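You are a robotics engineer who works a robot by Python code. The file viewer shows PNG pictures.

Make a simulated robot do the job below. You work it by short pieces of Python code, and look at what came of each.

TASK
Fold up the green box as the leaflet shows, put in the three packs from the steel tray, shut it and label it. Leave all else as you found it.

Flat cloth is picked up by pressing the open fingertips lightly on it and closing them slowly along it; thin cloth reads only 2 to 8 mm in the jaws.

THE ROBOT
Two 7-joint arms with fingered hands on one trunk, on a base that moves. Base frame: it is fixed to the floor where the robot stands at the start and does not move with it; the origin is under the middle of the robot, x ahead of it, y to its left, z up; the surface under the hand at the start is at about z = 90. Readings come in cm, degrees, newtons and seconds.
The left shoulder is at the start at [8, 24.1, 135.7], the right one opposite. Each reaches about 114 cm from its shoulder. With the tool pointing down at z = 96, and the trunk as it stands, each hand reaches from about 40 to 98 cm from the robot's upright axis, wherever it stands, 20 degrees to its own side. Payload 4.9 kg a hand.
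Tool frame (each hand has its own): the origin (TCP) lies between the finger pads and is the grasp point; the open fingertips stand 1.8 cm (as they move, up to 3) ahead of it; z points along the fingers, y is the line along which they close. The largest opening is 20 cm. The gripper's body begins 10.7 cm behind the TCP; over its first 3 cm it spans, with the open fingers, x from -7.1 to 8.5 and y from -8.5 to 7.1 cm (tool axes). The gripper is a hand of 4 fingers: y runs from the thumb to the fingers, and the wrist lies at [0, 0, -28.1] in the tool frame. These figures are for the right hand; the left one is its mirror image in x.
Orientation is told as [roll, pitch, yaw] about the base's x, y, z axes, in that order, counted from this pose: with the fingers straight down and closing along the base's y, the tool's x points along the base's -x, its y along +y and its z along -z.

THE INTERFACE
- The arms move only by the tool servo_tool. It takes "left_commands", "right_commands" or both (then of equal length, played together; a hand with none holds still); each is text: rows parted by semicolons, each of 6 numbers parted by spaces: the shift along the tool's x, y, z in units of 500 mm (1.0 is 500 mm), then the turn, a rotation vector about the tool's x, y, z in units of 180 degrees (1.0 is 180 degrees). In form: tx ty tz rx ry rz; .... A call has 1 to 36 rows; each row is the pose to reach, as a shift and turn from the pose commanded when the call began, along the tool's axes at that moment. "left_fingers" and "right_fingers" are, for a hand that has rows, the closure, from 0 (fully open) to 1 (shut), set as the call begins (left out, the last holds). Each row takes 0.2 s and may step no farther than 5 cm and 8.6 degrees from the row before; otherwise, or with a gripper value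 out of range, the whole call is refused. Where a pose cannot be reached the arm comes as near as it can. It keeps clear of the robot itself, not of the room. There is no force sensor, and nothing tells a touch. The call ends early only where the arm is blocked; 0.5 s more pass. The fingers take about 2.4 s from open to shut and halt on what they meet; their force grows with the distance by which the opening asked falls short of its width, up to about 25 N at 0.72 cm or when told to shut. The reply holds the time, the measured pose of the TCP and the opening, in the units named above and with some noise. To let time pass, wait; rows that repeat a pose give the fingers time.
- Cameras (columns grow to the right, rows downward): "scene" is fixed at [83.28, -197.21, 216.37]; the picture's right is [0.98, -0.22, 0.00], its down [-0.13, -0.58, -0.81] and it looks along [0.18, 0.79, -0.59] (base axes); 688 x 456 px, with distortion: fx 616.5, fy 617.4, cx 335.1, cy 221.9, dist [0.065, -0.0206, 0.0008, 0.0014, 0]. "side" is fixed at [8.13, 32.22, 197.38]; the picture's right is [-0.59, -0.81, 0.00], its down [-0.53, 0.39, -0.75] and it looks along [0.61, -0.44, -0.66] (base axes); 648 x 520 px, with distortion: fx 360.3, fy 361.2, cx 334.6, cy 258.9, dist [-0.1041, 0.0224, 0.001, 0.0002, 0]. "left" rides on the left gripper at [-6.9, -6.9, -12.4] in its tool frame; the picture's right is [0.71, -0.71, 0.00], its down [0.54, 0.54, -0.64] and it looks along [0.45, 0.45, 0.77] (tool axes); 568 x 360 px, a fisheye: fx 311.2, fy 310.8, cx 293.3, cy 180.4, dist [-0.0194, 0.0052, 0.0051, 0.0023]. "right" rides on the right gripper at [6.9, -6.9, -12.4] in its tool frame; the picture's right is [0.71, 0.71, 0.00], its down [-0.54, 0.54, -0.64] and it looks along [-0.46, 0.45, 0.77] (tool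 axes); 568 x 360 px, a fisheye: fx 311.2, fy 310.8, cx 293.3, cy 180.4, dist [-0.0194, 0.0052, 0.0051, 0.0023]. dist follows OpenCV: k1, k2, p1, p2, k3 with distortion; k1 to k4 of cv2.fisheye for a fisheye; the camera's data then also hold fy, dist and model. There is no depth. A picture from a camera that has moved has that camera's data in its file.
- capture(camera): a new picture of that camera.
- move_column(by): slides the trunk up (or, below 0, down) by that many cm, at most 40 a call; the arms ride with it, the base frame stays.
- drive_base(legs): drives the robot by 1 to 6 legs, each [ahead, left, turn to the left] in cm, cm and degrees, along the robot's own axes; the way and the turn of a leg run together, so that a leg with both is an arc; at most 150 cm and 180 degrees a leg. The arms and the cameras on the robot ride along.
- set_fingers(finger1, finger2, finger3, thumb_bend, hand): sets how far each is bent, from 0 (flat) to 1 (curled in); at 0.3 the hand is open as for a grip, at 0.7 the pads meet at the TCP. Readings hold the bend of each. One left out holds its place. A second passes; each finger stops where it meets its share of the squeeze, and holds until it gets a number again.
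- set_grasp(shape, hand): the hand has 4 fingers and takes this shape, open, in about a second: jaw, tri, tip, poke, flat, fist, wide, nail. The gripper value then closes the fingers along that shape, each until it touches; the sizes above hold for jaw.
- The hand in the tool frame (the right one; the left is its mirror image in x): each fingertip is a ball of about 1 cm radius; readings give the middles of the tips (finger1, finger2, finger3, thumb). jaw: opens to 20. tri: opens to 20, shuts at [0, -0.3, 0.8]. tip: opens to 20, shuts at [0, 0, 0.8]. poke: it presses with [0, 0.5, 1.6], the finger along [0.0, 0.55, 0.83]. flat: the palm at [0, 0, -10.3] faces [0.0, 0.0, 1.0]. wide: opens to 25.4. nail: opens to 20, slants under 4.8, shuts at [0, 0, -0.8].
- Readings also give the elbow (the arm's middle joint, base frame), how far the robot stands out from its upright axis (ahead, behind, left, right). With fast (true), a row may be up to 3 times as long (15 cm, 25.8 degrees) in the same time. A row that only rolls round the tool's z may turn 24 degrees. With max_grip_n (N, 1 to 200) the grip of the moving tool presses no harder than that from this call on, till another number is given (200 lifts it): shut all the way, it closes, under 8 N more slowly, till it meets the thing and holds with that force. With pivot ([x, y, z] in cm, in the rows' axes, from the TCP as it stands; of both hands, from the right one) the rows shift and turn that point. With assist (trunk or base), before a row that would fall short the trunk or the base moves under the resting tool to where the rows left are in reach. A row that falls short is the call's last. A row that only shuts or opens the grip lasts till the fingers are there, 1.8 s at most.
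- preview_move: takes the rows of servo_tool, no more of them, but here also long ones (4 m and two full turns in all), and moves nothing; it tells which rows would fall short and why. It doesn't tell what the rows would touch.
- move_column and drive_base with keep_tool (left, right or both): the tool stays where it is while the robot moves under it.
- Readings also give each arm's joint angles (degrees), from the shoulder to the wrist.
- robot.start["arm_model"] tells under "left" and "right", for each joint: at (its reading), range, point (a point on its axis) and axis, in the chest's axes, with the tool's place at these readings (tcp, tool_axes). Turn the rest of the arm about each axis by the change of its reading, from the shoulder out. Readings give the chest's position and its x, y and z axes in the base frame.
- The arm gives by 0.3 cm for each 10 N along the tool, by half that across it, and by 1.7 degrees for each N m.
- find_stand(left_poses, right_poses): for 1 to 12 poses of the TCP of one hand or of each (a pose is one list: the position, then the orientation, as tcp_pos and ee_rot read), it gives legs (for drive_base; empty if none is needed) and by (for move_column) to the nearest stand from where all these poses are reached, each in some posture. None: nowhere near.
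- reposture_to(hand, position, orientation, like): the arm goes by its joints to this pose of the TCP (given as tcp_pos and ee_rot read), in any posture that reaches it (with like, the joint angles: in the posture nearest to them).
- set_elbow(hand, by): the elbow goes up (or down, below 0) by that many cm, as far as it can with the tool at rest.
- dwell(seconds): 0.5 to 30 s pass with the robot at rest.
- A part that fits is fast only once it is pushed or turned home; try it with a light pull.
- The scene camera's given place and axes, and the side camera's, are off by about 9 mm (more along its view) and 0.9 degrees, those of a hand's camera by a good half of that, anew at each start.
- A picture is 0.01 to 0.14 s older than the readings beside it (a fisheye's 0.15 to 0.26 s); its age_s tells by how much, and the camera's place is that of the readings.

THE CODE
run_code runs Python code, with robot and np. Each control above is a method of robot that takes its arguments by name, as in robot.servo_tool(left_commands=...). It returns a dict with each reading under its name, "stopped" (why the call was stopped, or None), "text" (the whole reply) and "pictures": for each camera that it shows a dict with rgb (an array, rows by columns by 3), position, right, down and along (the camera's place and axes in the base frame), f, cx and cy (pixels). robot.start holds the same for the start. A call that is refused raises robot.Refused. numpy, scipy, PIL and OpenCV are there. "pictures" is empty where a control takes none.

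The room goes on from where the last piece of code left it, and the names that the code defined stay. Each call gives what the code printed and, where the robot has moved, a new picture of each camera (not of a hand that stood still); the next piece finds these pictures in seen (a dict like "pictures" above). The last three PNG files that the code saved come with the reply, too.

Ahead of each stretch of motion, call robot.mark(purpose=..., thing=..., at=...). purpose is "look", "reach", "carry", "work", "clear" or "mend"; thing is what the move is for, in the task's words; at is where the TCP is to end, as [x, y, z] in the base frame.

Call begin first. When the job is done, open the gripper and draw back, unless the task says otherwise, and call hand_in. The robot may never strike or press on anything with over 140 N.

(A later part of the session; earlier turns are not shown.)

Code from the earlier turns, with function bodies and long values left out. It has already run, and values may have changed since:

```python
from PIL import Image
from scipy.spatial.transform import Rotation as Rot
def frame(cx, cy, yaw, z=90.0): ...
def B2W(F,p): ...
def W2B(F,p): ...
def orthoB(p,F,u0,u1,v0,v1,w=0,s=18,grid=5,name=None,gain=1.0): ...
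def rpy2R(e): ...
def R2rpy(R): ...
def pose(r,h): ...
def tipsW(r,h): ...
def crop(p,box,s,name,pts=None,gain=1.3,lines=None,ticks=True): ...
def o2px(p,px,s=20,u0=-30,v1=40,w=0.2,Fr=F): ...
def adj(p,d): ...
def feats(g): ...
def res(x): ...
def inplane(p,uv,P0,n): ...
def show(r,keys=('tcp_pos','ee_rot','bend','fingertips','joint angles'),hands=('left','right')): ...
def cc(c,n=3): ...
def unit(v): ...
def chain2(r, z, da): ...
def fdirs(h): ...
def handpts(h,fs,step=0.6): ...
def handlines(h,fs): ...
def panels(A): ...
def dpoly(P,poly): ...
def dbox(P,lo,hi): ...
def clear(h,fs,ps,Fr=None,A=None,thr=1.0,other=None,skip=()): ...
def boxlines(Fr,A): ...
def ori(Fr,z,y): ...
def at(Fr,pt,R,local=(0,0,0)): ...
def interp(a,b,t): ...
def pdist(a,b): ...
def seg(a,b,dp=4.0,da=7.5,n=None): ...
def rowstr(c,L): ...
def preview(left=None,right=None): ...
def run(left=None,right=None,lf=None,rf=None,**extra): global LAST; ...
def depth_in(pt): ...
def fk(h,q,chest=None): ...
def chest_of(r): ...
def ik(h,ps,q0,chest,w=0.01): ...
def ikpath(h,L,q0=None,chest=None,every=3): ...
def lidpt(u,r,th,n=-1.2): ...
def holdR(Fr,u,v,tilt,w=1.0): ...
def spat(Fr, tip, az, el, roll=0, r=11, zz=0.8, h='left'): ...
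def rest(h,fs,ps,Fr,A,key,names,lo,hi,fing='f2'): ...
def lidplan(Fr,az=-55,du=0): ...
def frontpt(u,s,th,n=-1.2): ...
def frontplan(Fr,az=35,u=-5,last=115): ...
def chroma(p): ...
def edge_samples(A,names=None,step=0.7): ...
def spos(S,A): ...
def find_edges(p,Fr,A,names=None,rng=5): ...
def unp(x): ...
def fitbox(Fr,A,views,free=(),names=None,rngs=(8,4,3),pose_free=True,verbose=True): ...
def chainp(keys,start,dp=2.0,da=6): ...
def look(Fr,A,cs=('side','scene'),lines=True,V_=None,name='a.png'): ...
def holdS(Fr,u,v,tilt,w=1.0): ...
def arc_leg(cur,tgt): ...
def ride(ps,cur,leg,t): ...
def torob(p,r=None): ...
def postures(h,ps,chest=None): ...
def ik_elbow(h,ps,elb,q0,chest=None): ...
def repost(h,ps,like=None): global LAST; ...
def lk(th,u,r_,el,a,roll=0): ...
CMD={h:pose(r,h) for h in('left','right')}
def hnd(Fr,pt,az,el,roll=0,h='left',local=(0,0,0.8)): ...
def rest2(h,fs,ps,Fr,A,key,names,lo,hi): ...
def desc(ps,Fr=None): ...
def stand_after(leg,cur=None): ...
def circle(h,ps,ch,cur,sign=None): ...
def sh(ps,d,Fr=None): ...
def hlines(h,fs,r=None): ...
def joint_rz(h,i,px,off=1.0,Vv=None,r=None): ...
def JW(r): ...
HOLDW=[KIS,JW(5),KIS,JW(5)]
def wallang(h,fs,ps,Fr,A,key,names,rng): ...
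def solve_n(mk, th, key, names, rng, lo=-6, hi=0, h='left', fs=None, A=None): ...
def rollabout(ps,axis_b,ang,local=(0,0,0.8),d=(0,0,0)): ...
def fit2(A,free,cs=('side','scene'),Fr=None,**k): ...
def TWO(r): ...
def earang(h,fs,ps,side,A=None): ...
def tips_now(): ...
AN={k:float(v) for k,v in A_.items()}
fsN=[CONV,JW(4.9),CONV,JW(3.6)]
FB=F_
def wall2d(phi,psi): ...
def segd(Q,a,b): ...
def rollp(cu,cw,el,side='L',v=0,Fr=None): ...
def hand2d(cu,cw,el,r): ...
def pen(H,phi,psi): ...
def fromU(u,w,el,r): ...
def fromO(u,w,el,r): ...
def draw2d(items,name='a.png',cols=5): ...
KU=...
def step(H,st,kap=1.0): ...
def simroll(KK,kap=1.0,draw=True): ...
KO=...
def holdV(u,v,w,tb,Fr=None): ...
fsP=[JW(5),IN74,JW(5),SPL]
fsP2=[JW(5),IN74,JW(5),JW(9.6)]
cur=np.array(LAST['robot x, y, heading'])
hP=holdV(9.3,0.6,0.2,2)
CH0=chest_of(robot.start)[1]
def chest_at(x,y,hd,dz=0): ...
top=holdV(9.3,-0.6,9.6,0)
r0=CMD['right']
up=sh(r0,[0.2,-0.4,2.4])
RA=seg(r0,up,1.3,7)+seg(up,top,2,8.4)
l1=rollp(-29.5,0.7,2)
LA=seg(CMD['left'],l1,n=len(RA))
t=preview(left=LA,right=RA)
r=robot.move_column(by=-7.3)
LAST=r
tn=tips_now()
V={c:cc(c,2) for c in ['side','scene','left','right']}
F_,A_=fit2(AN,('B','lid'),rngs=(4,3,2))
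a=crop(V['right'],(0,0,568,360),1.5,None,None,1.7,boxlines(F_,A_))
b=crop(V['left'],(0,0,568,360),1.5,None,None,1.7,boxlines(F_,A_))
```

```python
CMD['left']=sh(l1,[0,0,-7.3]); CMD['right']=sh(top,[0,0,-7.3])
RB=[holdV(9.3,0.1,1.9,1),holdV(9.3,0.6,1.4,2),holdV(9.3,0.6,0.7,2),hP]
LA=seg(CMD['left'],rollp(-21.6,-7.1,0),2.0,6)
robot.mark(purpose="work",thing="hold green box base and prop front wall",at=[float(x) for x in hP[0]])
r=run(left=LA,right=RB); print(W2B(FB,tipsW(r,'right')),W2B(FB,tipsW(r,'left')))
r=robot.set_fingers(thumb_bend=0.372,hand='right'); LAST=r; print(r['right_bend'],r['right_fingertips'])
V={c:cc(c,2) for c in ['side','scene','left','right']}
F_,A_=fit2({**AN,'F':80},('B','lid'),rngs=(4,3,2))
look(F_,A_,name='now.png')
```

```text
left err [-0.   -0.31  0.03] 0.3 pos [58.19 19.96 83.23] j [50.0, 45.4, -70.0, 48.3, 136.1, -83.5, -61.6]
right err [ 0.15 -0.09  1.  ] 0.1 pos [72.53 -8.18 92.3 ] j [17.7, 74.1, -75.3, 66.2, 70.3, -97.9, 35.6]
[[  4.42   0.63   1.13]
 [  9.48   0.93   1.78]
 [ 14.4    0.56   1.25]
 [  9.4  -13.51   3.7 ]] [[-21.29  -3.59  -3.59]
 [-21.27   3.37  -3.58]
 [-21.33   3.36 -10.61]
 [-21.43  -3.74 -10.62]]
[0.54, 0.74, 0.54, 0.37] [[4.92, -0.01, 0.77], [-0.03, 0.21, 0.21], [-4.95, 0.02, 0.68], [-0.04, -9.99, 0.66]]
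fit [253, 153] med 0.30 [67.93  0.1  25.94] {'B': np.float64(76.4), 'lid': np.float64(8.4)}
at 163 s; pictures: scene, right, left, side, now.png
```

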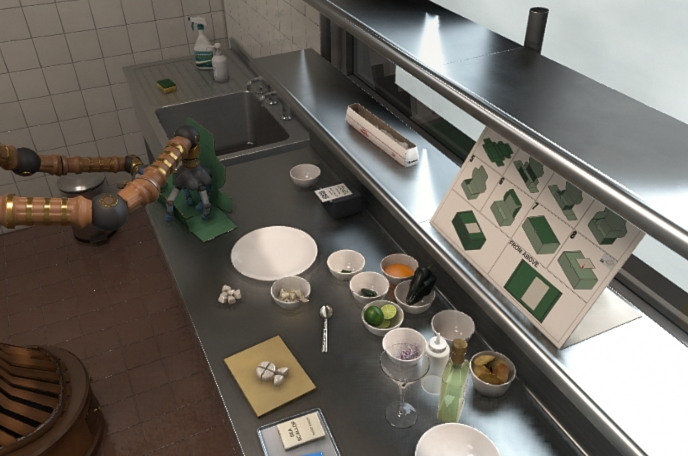

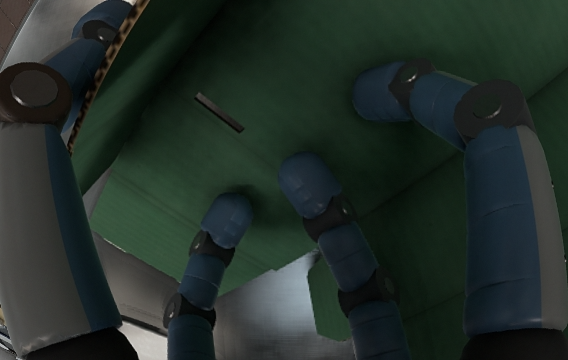

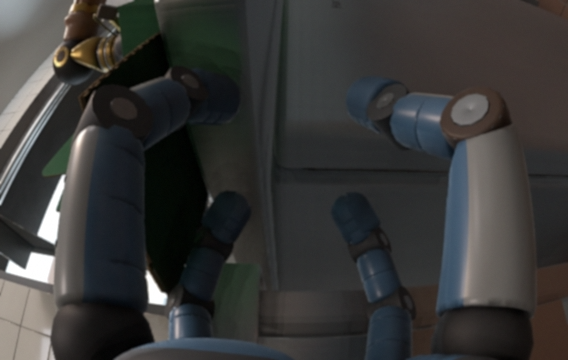

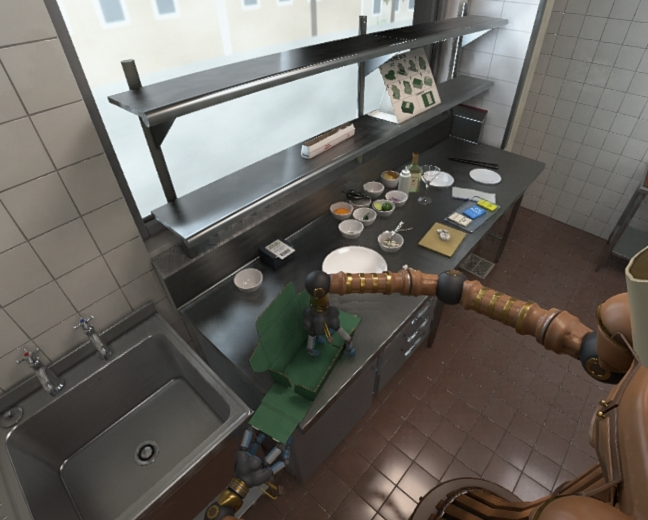

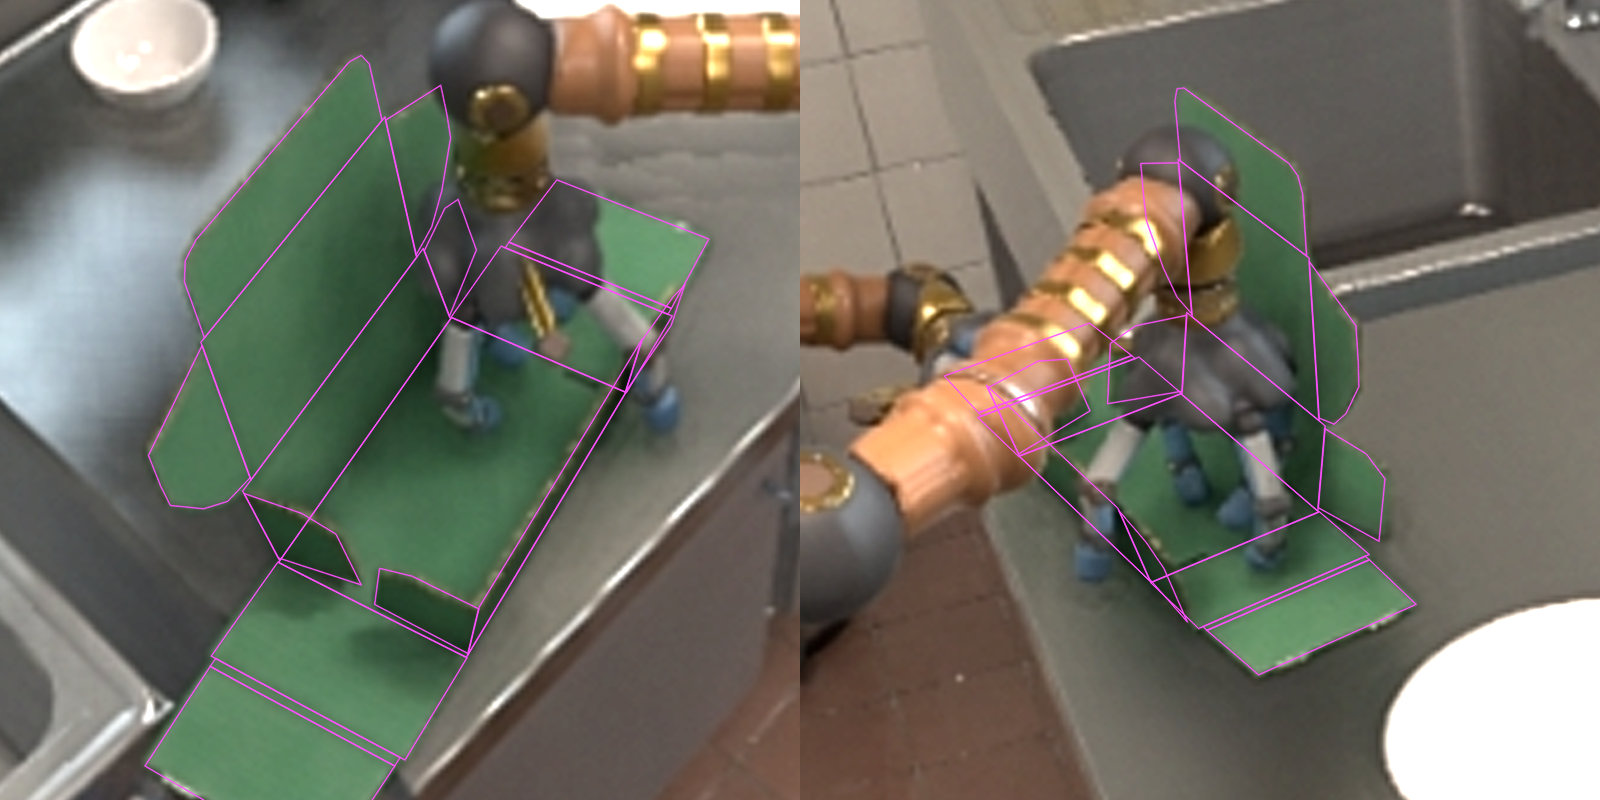

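```python
FB=frame(67.85,0.05,25.7,90.3)
rows=[rollp(*k[:3]) for k in KU[1:9]]
t=preview(left=rows); print(t)
if t.startswith('every'):
    robot.mark(purpose="work",thing="raise left side wall of green box",at=[float(x) for x in rows[-1][0]])
    r=run(left=rows); print(r['left_fingertips'],r['right_fingertips'],r['right_bend'])
    V={c:cc(c,2) for c in ['side','scene','left','right']}
    F_,A_=fit2({**AN,'F':82,'oL':65,'iL':5},('B','lid','oL','iL'),rngs=(6,4,3,2))
    look(F_,A_,name='now.png')
    a=crop(V['right'],(0,0,568,360),1.5,None,None,1.7,boxlines(F_,A_))
    b=crop(V['left'],(0,0,568,360),1.5,None,None,1.7,boxlines(F_,A_))
    Image.fromarray(np.hstack([a,b])).save('b.png')
```

```text
every row is in reach
left fingertips at the last pose, as now bent (base frame): [[57.8, 12.8, 98.8], [64.1, 15.8, 98.8], [62.5, 19.1, 92.9], [56.1, 16.1, 92.9]]
left err [ 0.23 -0.1  -0.17] 0.4 pos [60.03 16.67 96.16] j [58.7, 65.1, -82.7, 85.0, 115.5, -64.9, -21.6]
[[-4.91, -0.01, 0.83], [0.01, 5.08, 0.87], [4.97, -0.01, 0.8], [-0.01, -5.06, 0.7]] [[5.01, -0.05, 0.87], [-0.03, 0.21, 0.21], [-4.62, -0.19, 0.92], [-0.04, -9.99, 0.66]] [0.54, 0.74, 0.55, 0.38]
fit [200, 155] med 0.25 [67.86  0.02 25.99] {'B': np.float64(76.1), 'lid': np.float64(8.5), 'oL': np.float64(83.6), 'iL': np.float64(-17.5)}
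at 165 s; pictures: scene, right, left, side, now.png, b.png
```

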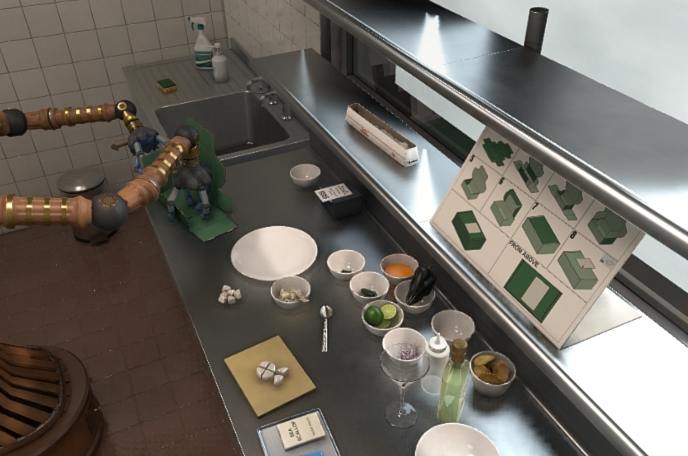

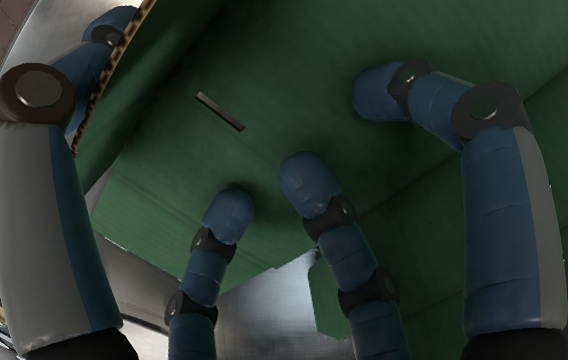

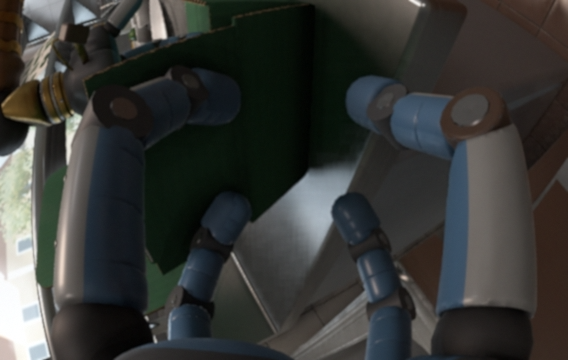

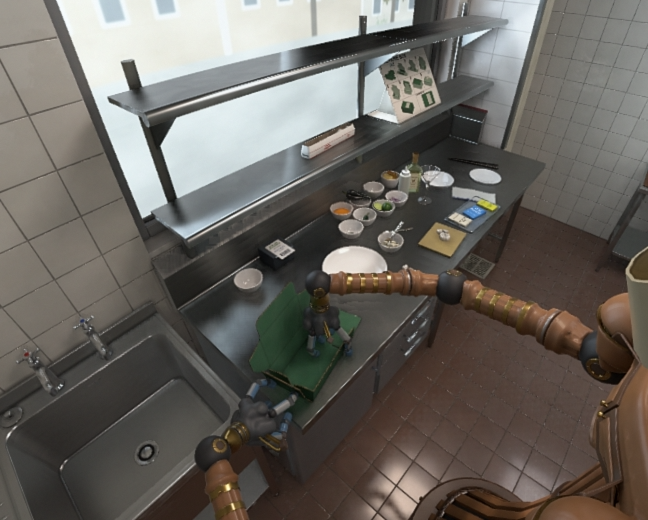

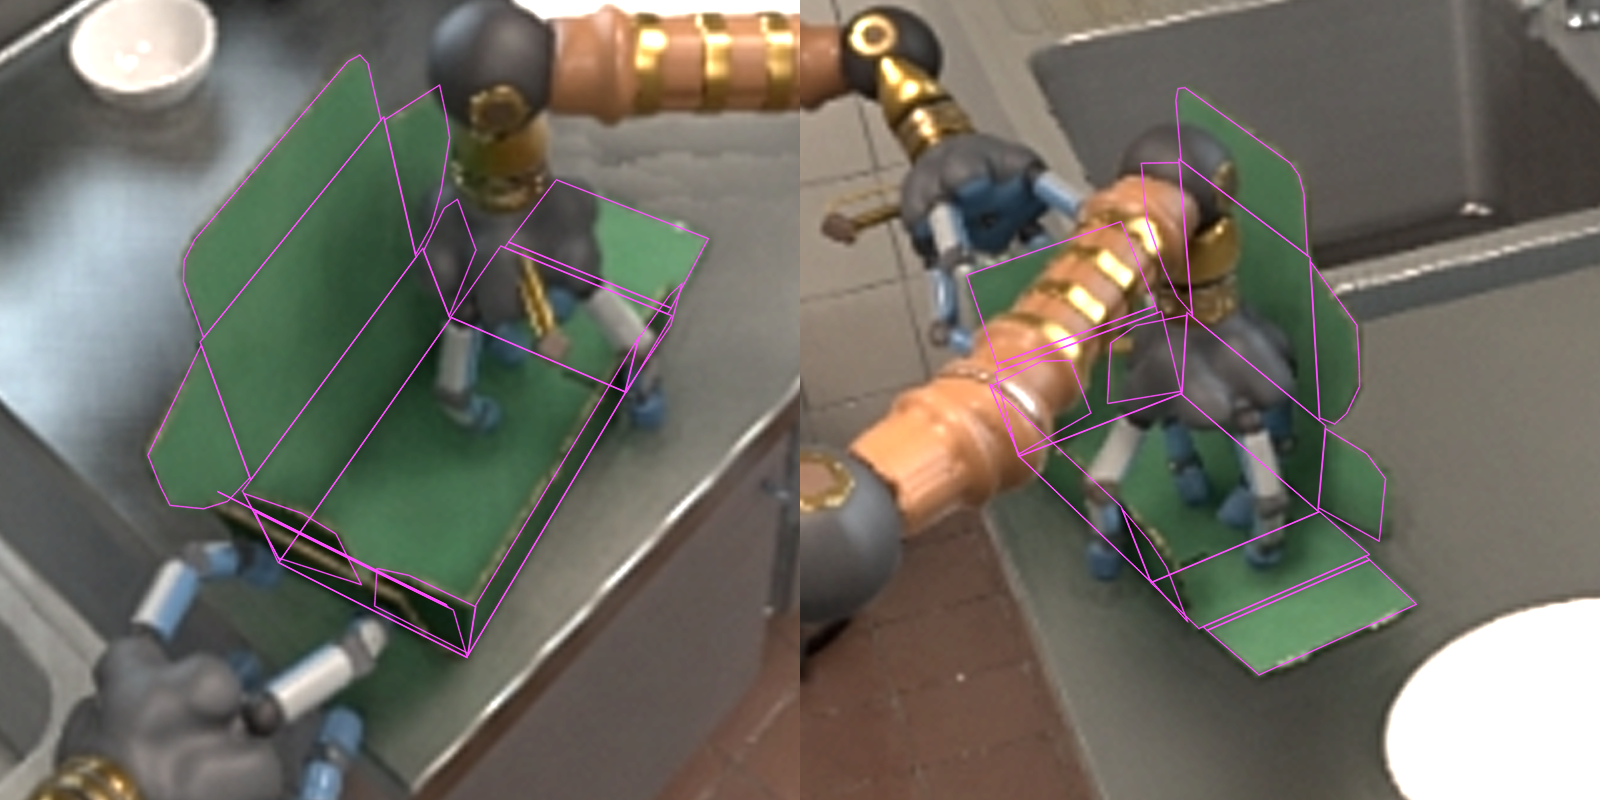

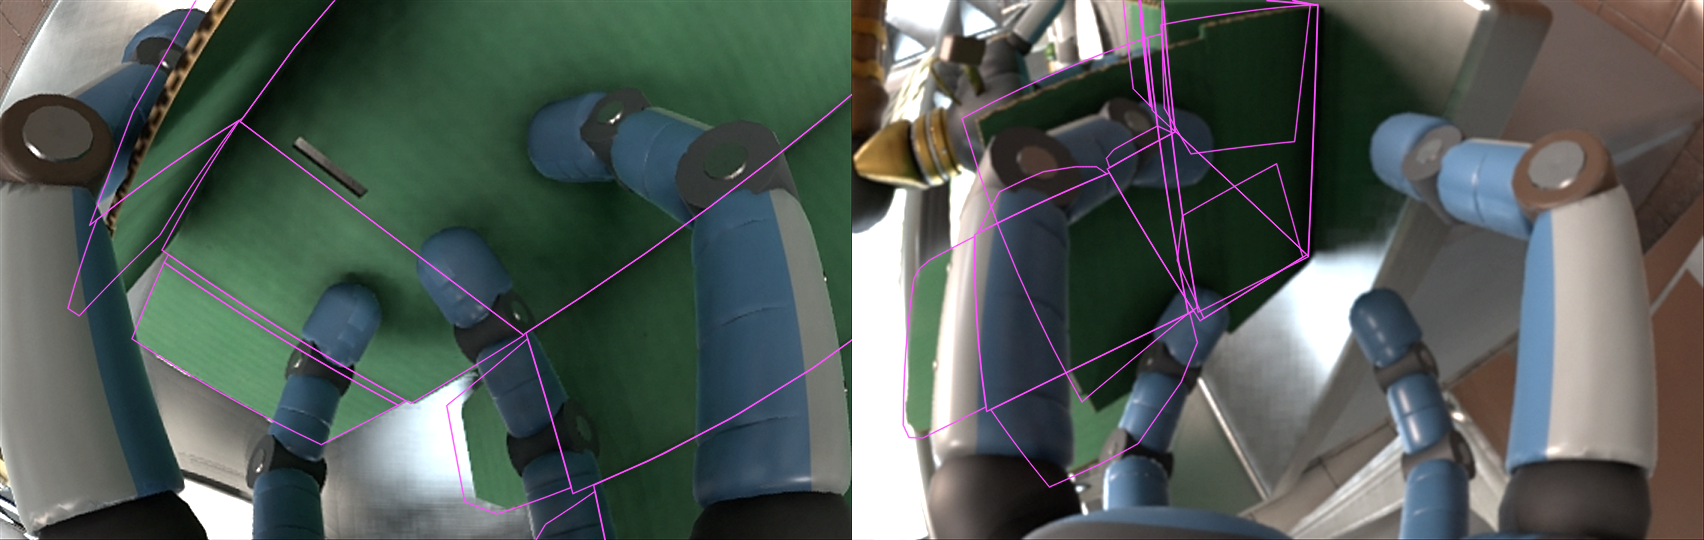

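```python
FB=frame(67.86,0.03,25.9,90.3); AN.update(B=77,lid=7.5,F=86)
mid=tuple((np.array(KU[-1])+np.array(KO[0]))/2)
rows=[rollp(*k[:3]) for k in KU[9:]+[mid]+KO[:3]]
t=preview(left=rows); print(t)
if t.startswith('every'):
    robot.mark(purpose="work",thing="roll left inner wall of green box over",at=[float(x) for x in rows[-1][0]])
    r=run(left=rows); print(r['left_fingertips'],W2B(FB,tipsW(r,'left')))
    V={c:cc(c,2) for c in ['side','scene','left','right']}
    A_={**AN,'oL':89,'iL':88}
    F_,_=fit2(A_,('B','lid'),rngs=(3,2))
    look(F_,A_,name='now.png')
    a=crop(V['left'],(0,0,568,360),1.6,None,None,2.5,None)
    b=crop(V['left'],(0,0,568,360),1.6,None,None,2.5,boxlines(F_,A_))
    Image.fromarray(np.hstack([a,b])).save('b.png')
```

```text
every row is in reach
left fingertips at the last pose, as now bent (base frame): [[61.8, 4.4, 99.2], [68.1, 7.4, 99.2], [65.6, 12.4, 94.9], [59.3, 9.4, 94.9]]
left err [0.04 0.   0.2 ] 0.1 pos [63.52  9.06 97.91] j [47.3, 79.2, -88.8, 89.4, 104.5, -61.8, 0.8]
[[-4.98, 0.03, 0.78], [-0.09, 5.2, 0.91], [4.97, -0.09, 0.78], [-0.01, -5.06, 0.7]] [[ -6.75  -3.46   9.17]
 [ -6.51   3.65   9.2 ]
 [-12.36   3.5    4.8 ]
 [-12.41  -3.54   4.86]]
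fit [192, 145] med 0.26 [67.87 -0.02 25.94] {'B': np.float64(76.4), 'lid': np.float64(8.4)}
at 167 s; pictures: scene, left, side, now.png, b.png
```

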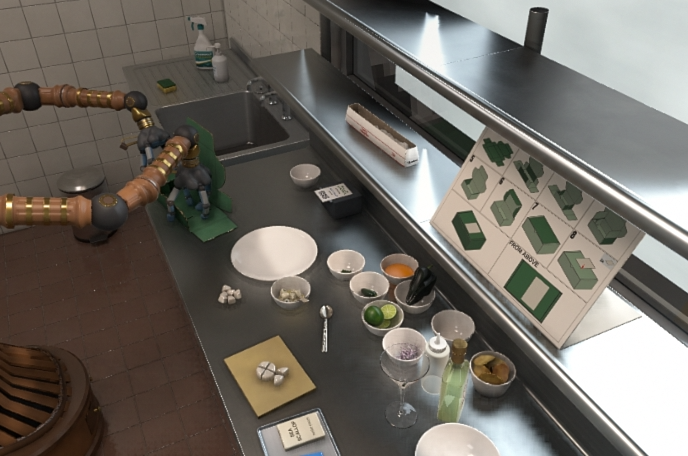

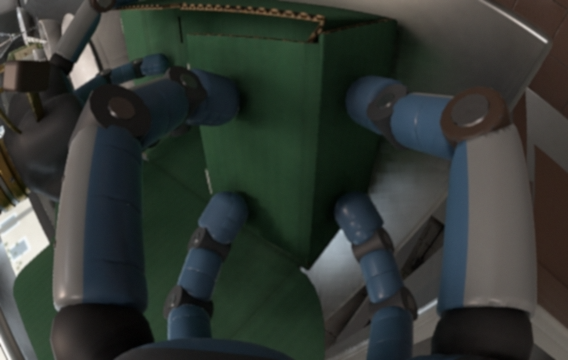

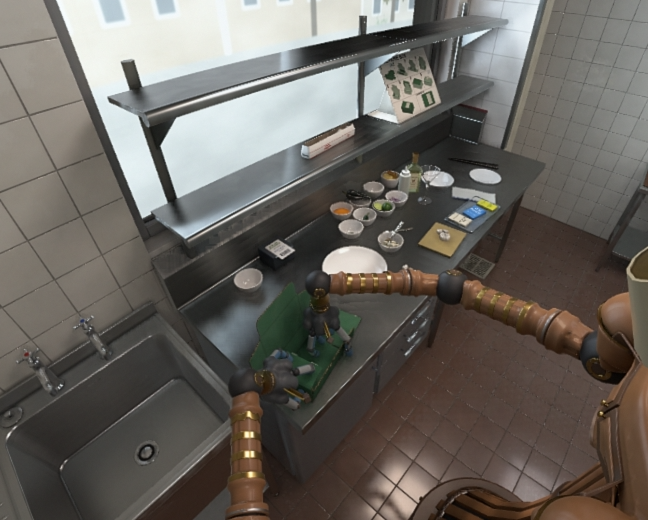

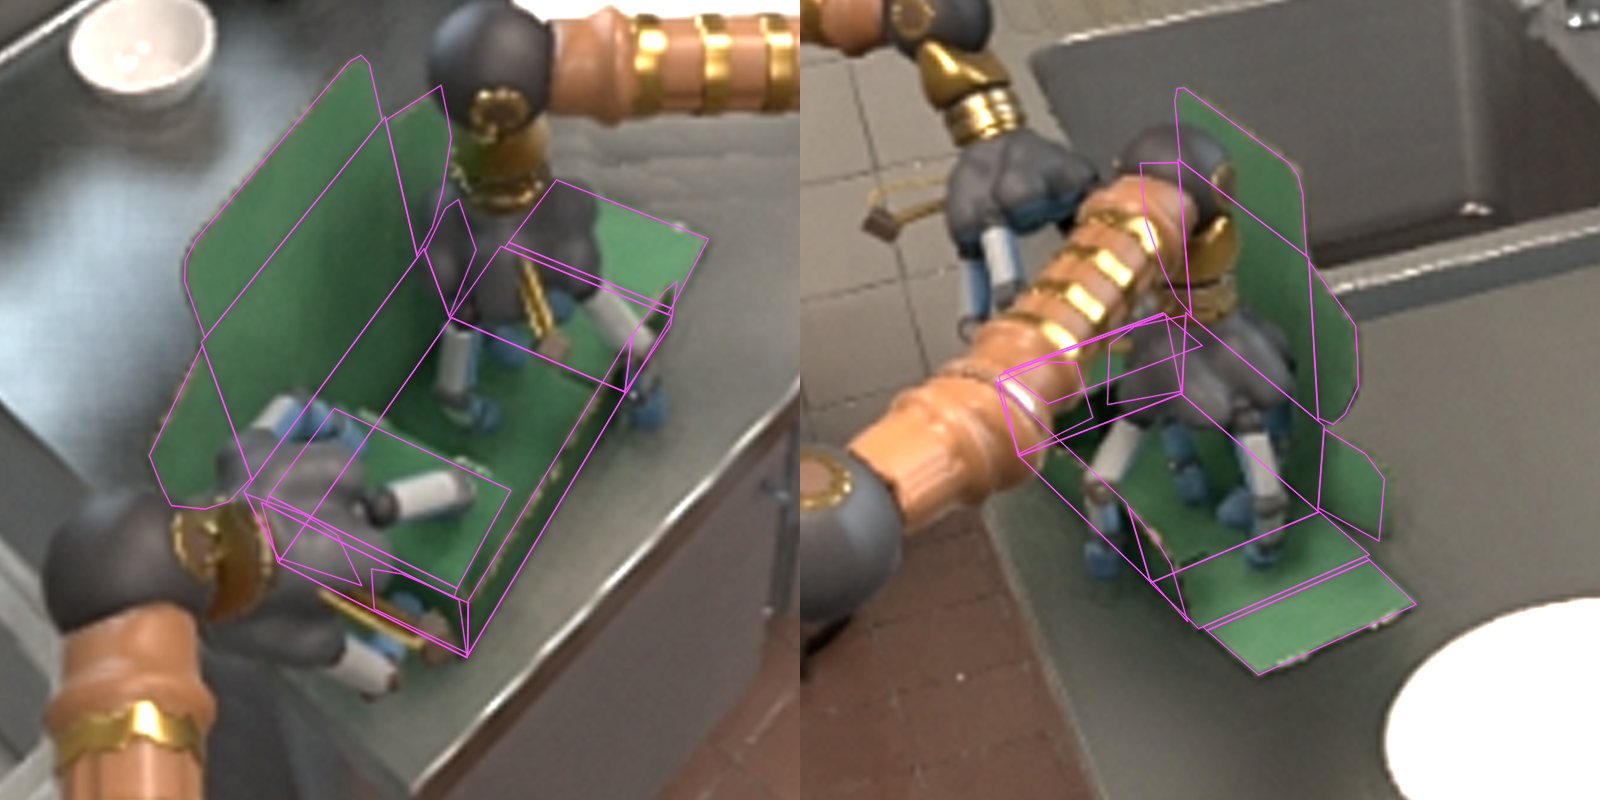

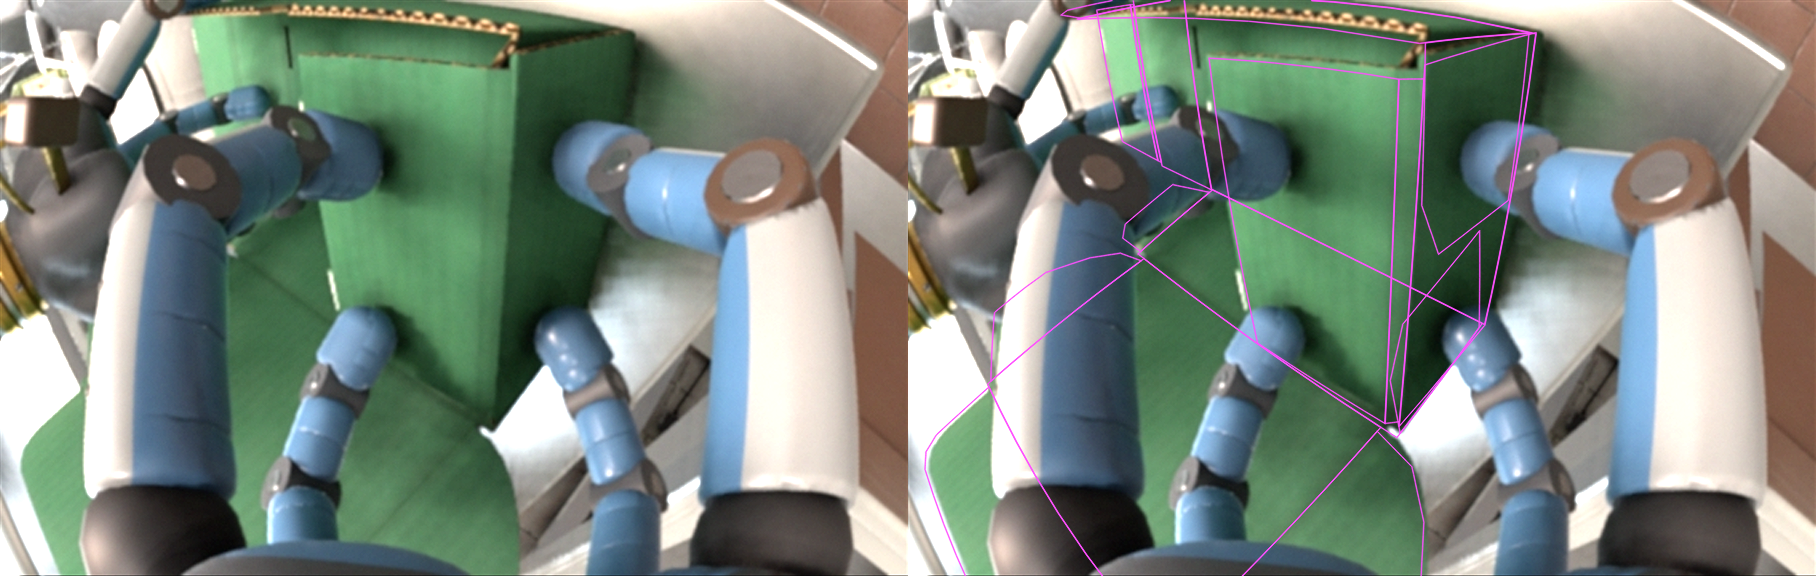

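```python
KO2=[fromO(*a,5.0) for a in[(-12.33,4.25,60),(-12.33,4.0,68),(-12.33,3.9,76),(-12.33,3.8,83)]]
rows=[rollp(*k[:3]) for k in KO2]
for ps in rows: print(clear('left',[JW(5)]*4,ps,FB,{**AN,'B':82},1.0,skip=('oL','iL','sL','eFL','eBL'),other=('right',fsP2,pose(LAST,'right'))))
r=run(left=rows); print(r['left_fingertips'],W2B(FB,tipsW(r,'left')))
V={c:cc(c,2) for c in ['side','scene','left','right']}
A_={**AN,'oL':90,'iL':130}
F_,A2=fit2(A_,('B','lid'),rngs=(5,3,2))
look(F_,A2,name='now.png')
a=crop(V['left'],(0,0,568,360),1.6,None,None,2.5,None)
b=crop(V['left'],(0,0,568,360),1.6,None,None,2.5,boxlines(F_,A2))
Image.fromarray(np.hstack([a,b])).save('b.png')
```

```text
{}
{}
{}
{}
left err [-0.01 -0.11  0.38] 0.3 pos [63.95  7.94 95.7 ] j [31.3, 93.0, -99.3, 83.7, 97.2, -74.4, 16.3]
[[-4.95, 0.08, 0.91], [-0.01, 4.99, 0.81], [5.2, 0.02, 0.96], [0.01, -5.04, 0.83]] [[ -5.18  -3.51   4.94]
 [ -5.21   3.46   5.06]
 [-12.33   3.64   4.  ]
 [-12.26  -3.61   4.11]]
fit [213, 153] med 0.29 [67.83  0.02 26.14] {'B': np.float64(77.0), 'lid': np.float64(7.9)}
at 168 s; pictures: scene, right, left, side, now.png, b.png
```

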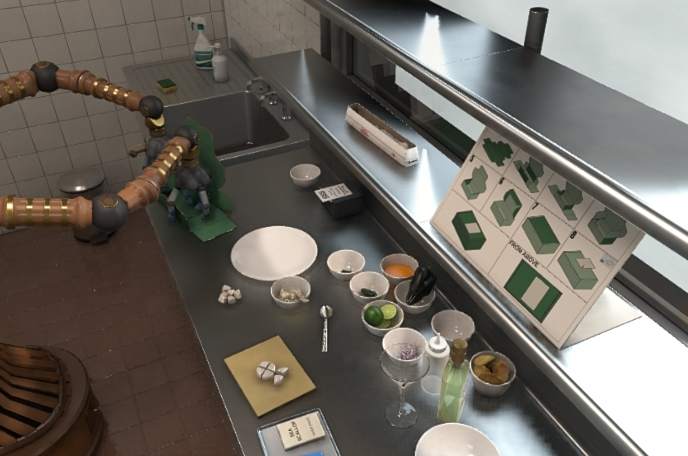

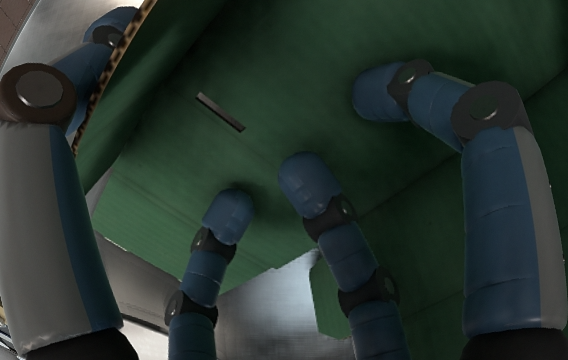

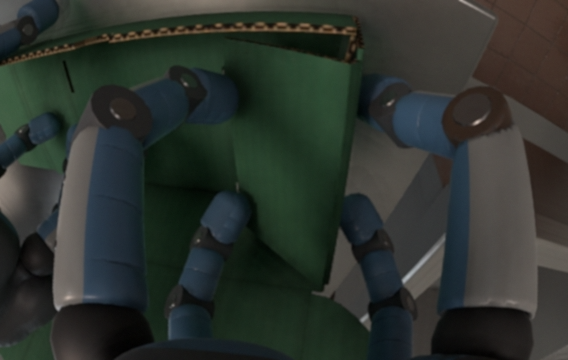

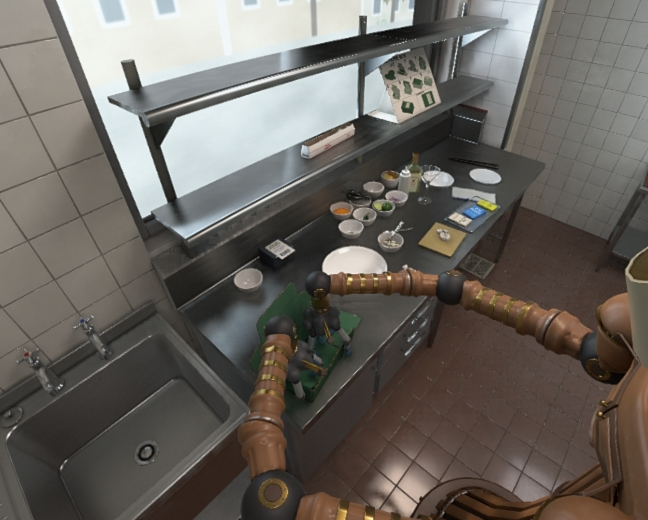

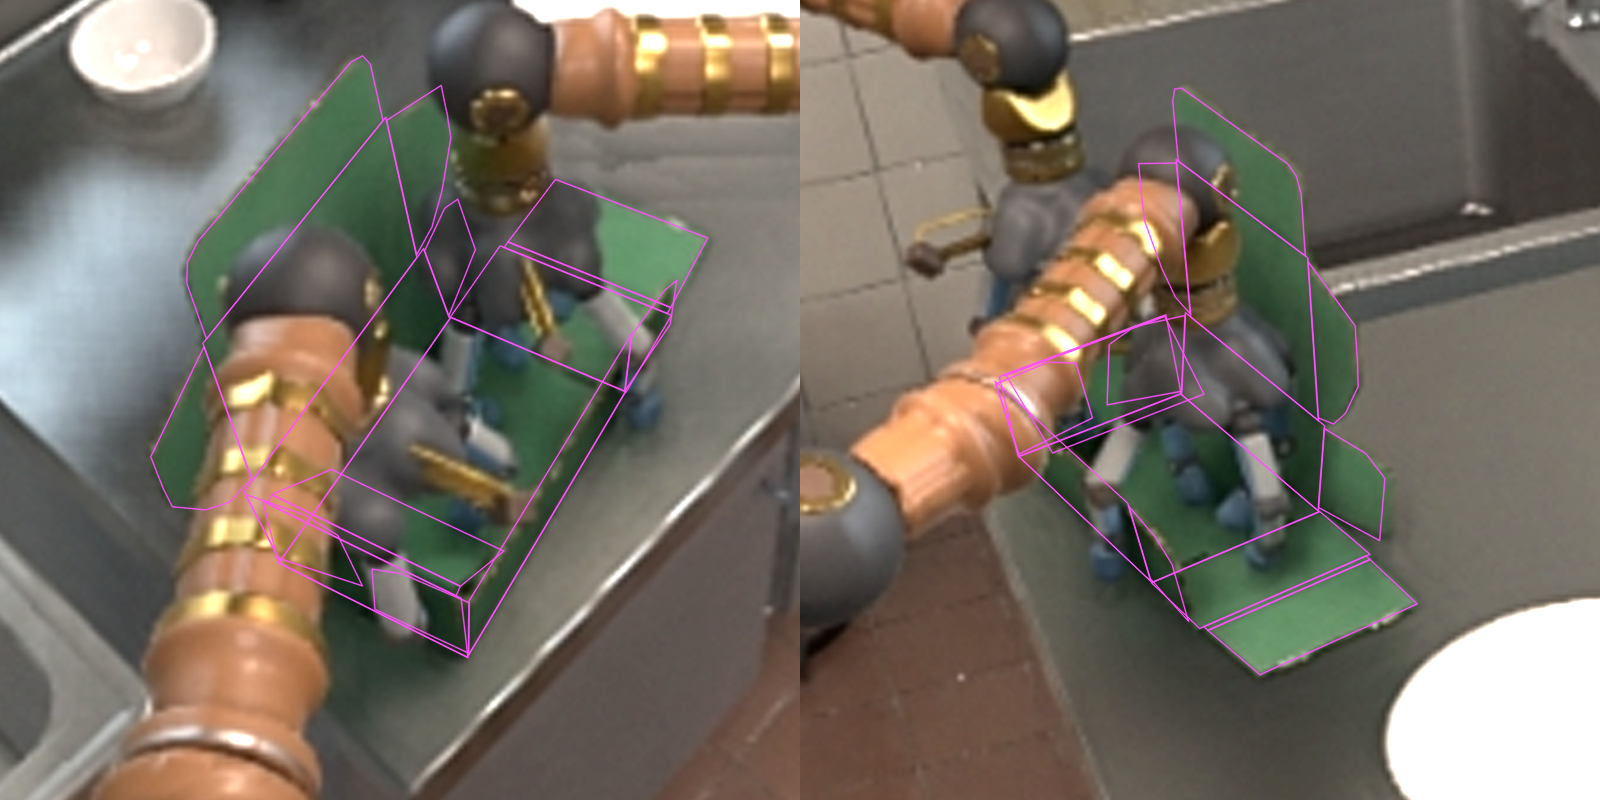

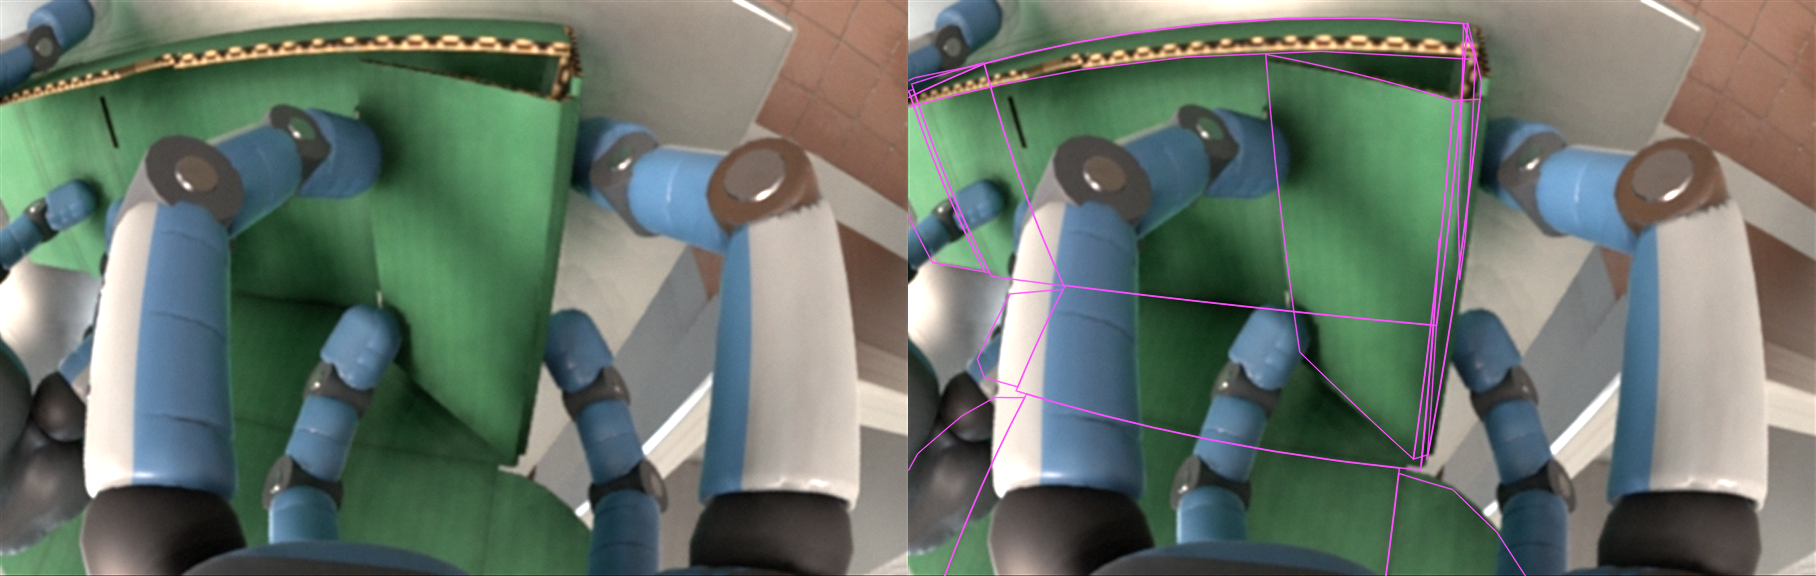

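```python
k=rollp(*fromO(-12.33,3.5,88,3.6)[:3])
robot.mark(purpose="work",thing="press left inner wall against the ears",at=[float(x) for x in rollp(-10.85,3.0,90)[0]])
r=run(left=seg(CMD['left'],k,n=2),lf=0.74); print(r['left_fingertips'],W2B(FB,tipsW(r,'left')))
V={c:cc(c,2) for c in ['side','scene','left','right']}
A_={**AN,'oL':90,'iL':152}
F_,A2=fit2(A_,('B','lid'),rngs=(5,3,2))
a=crop(V['left'],(0,0,568,360),1.6,None,None,2.5,None)
b=crop(V['left'],(0,0,568,360),1.6,None,None,2.5,boxlines(F_,A2))
Image.fromarray(np.hstack([a,b])).save('b.png')
```

```text
left err [ 0.11 -0.7   0.85] 1.8 pos [63.68  8.16 95.54] j [29.7, 93.8, -100.5, 82.9, 96.4, -76.5, 17.0]
[[-4.25, 0.74, 0.65], [-0.72, 3.98, 0.54], [4.08, -0.5, 0.47], [0.01, -4.5, 0.69]] [[ -5.59  -2.71   4.8 ]
 [ -5.77   2.08   4.93]
 [-12.33   2.35   4.58]
 [-12.3   -3.36   4.32]]
fit [220, 150] med 0.27 [67.83  0.   26.01] {'B': np.float64(77.2), 'lid': np.float64(7.9)}
at 169 s; pictures: scene, left, side, b.png
```

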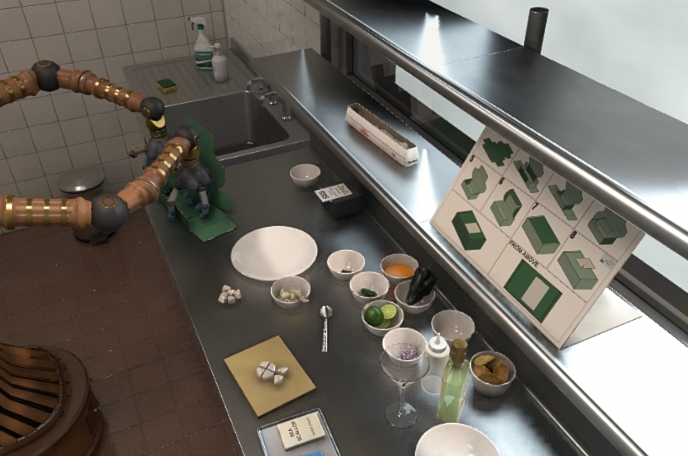

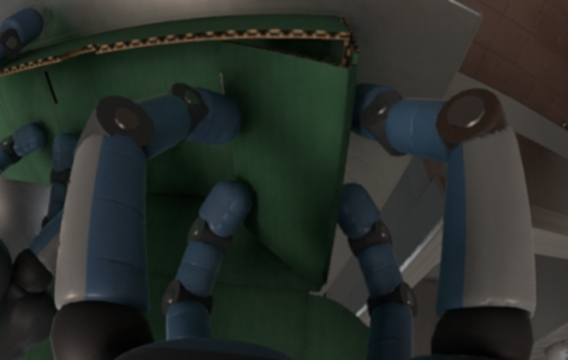

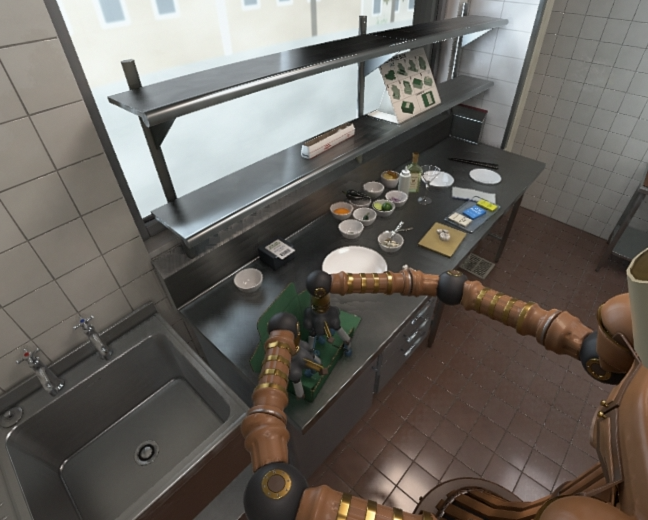

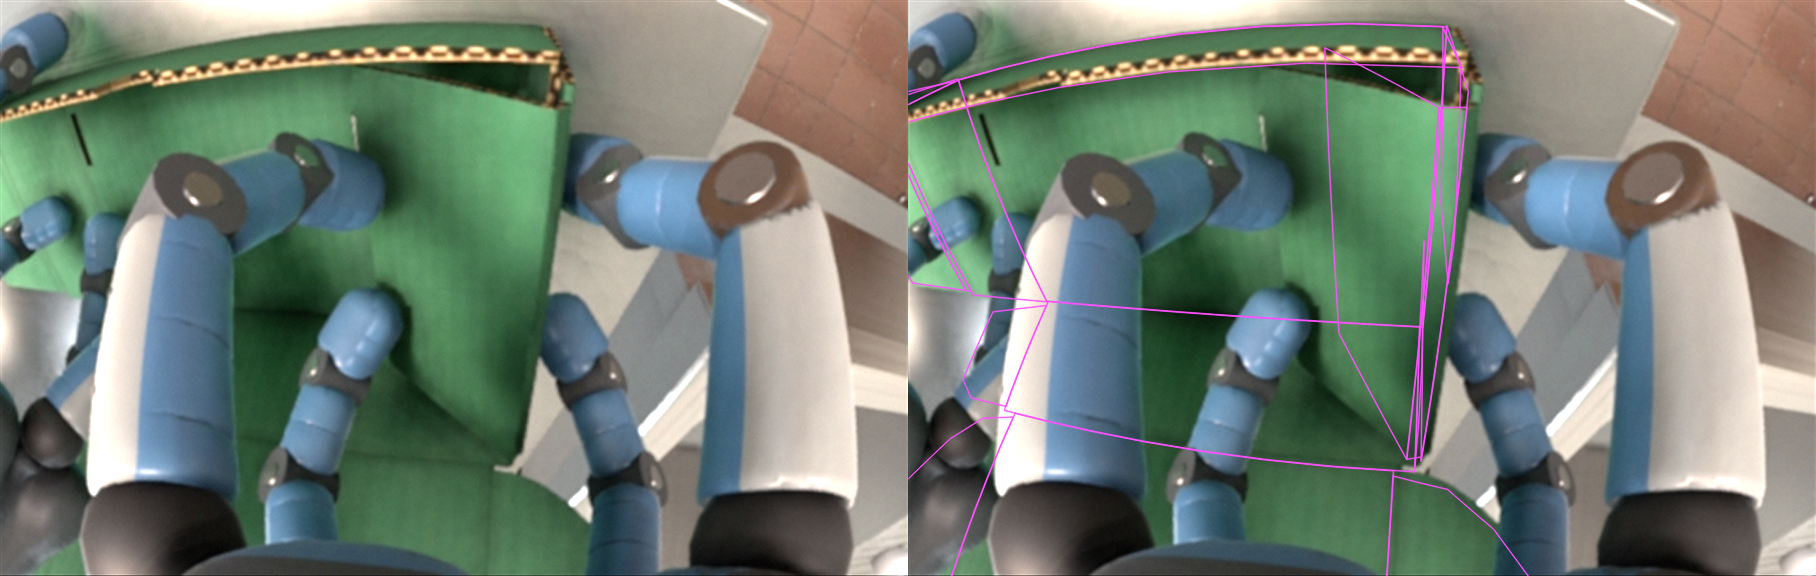

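```python
V={c:cc(c,6) for c in ['side','scene','left','right']}
a=crop(V['left'],(290,0,400,110),7,None,None,2.6,None)
b=crop(V['left'],(260,220,370,330),7,None,None,2.6,None)
Image.fromarray(np.hstack([a,b])).save('a.png')
look(F_,{**A2,'iL':133},lines=False,name='now.png')
print(robot.capture(camera='left').keys())
```

```text
dict_keys(['stopped', 'text', 'taken', 'pictures'])
at 169 s; pictures: a.png, now.png
```

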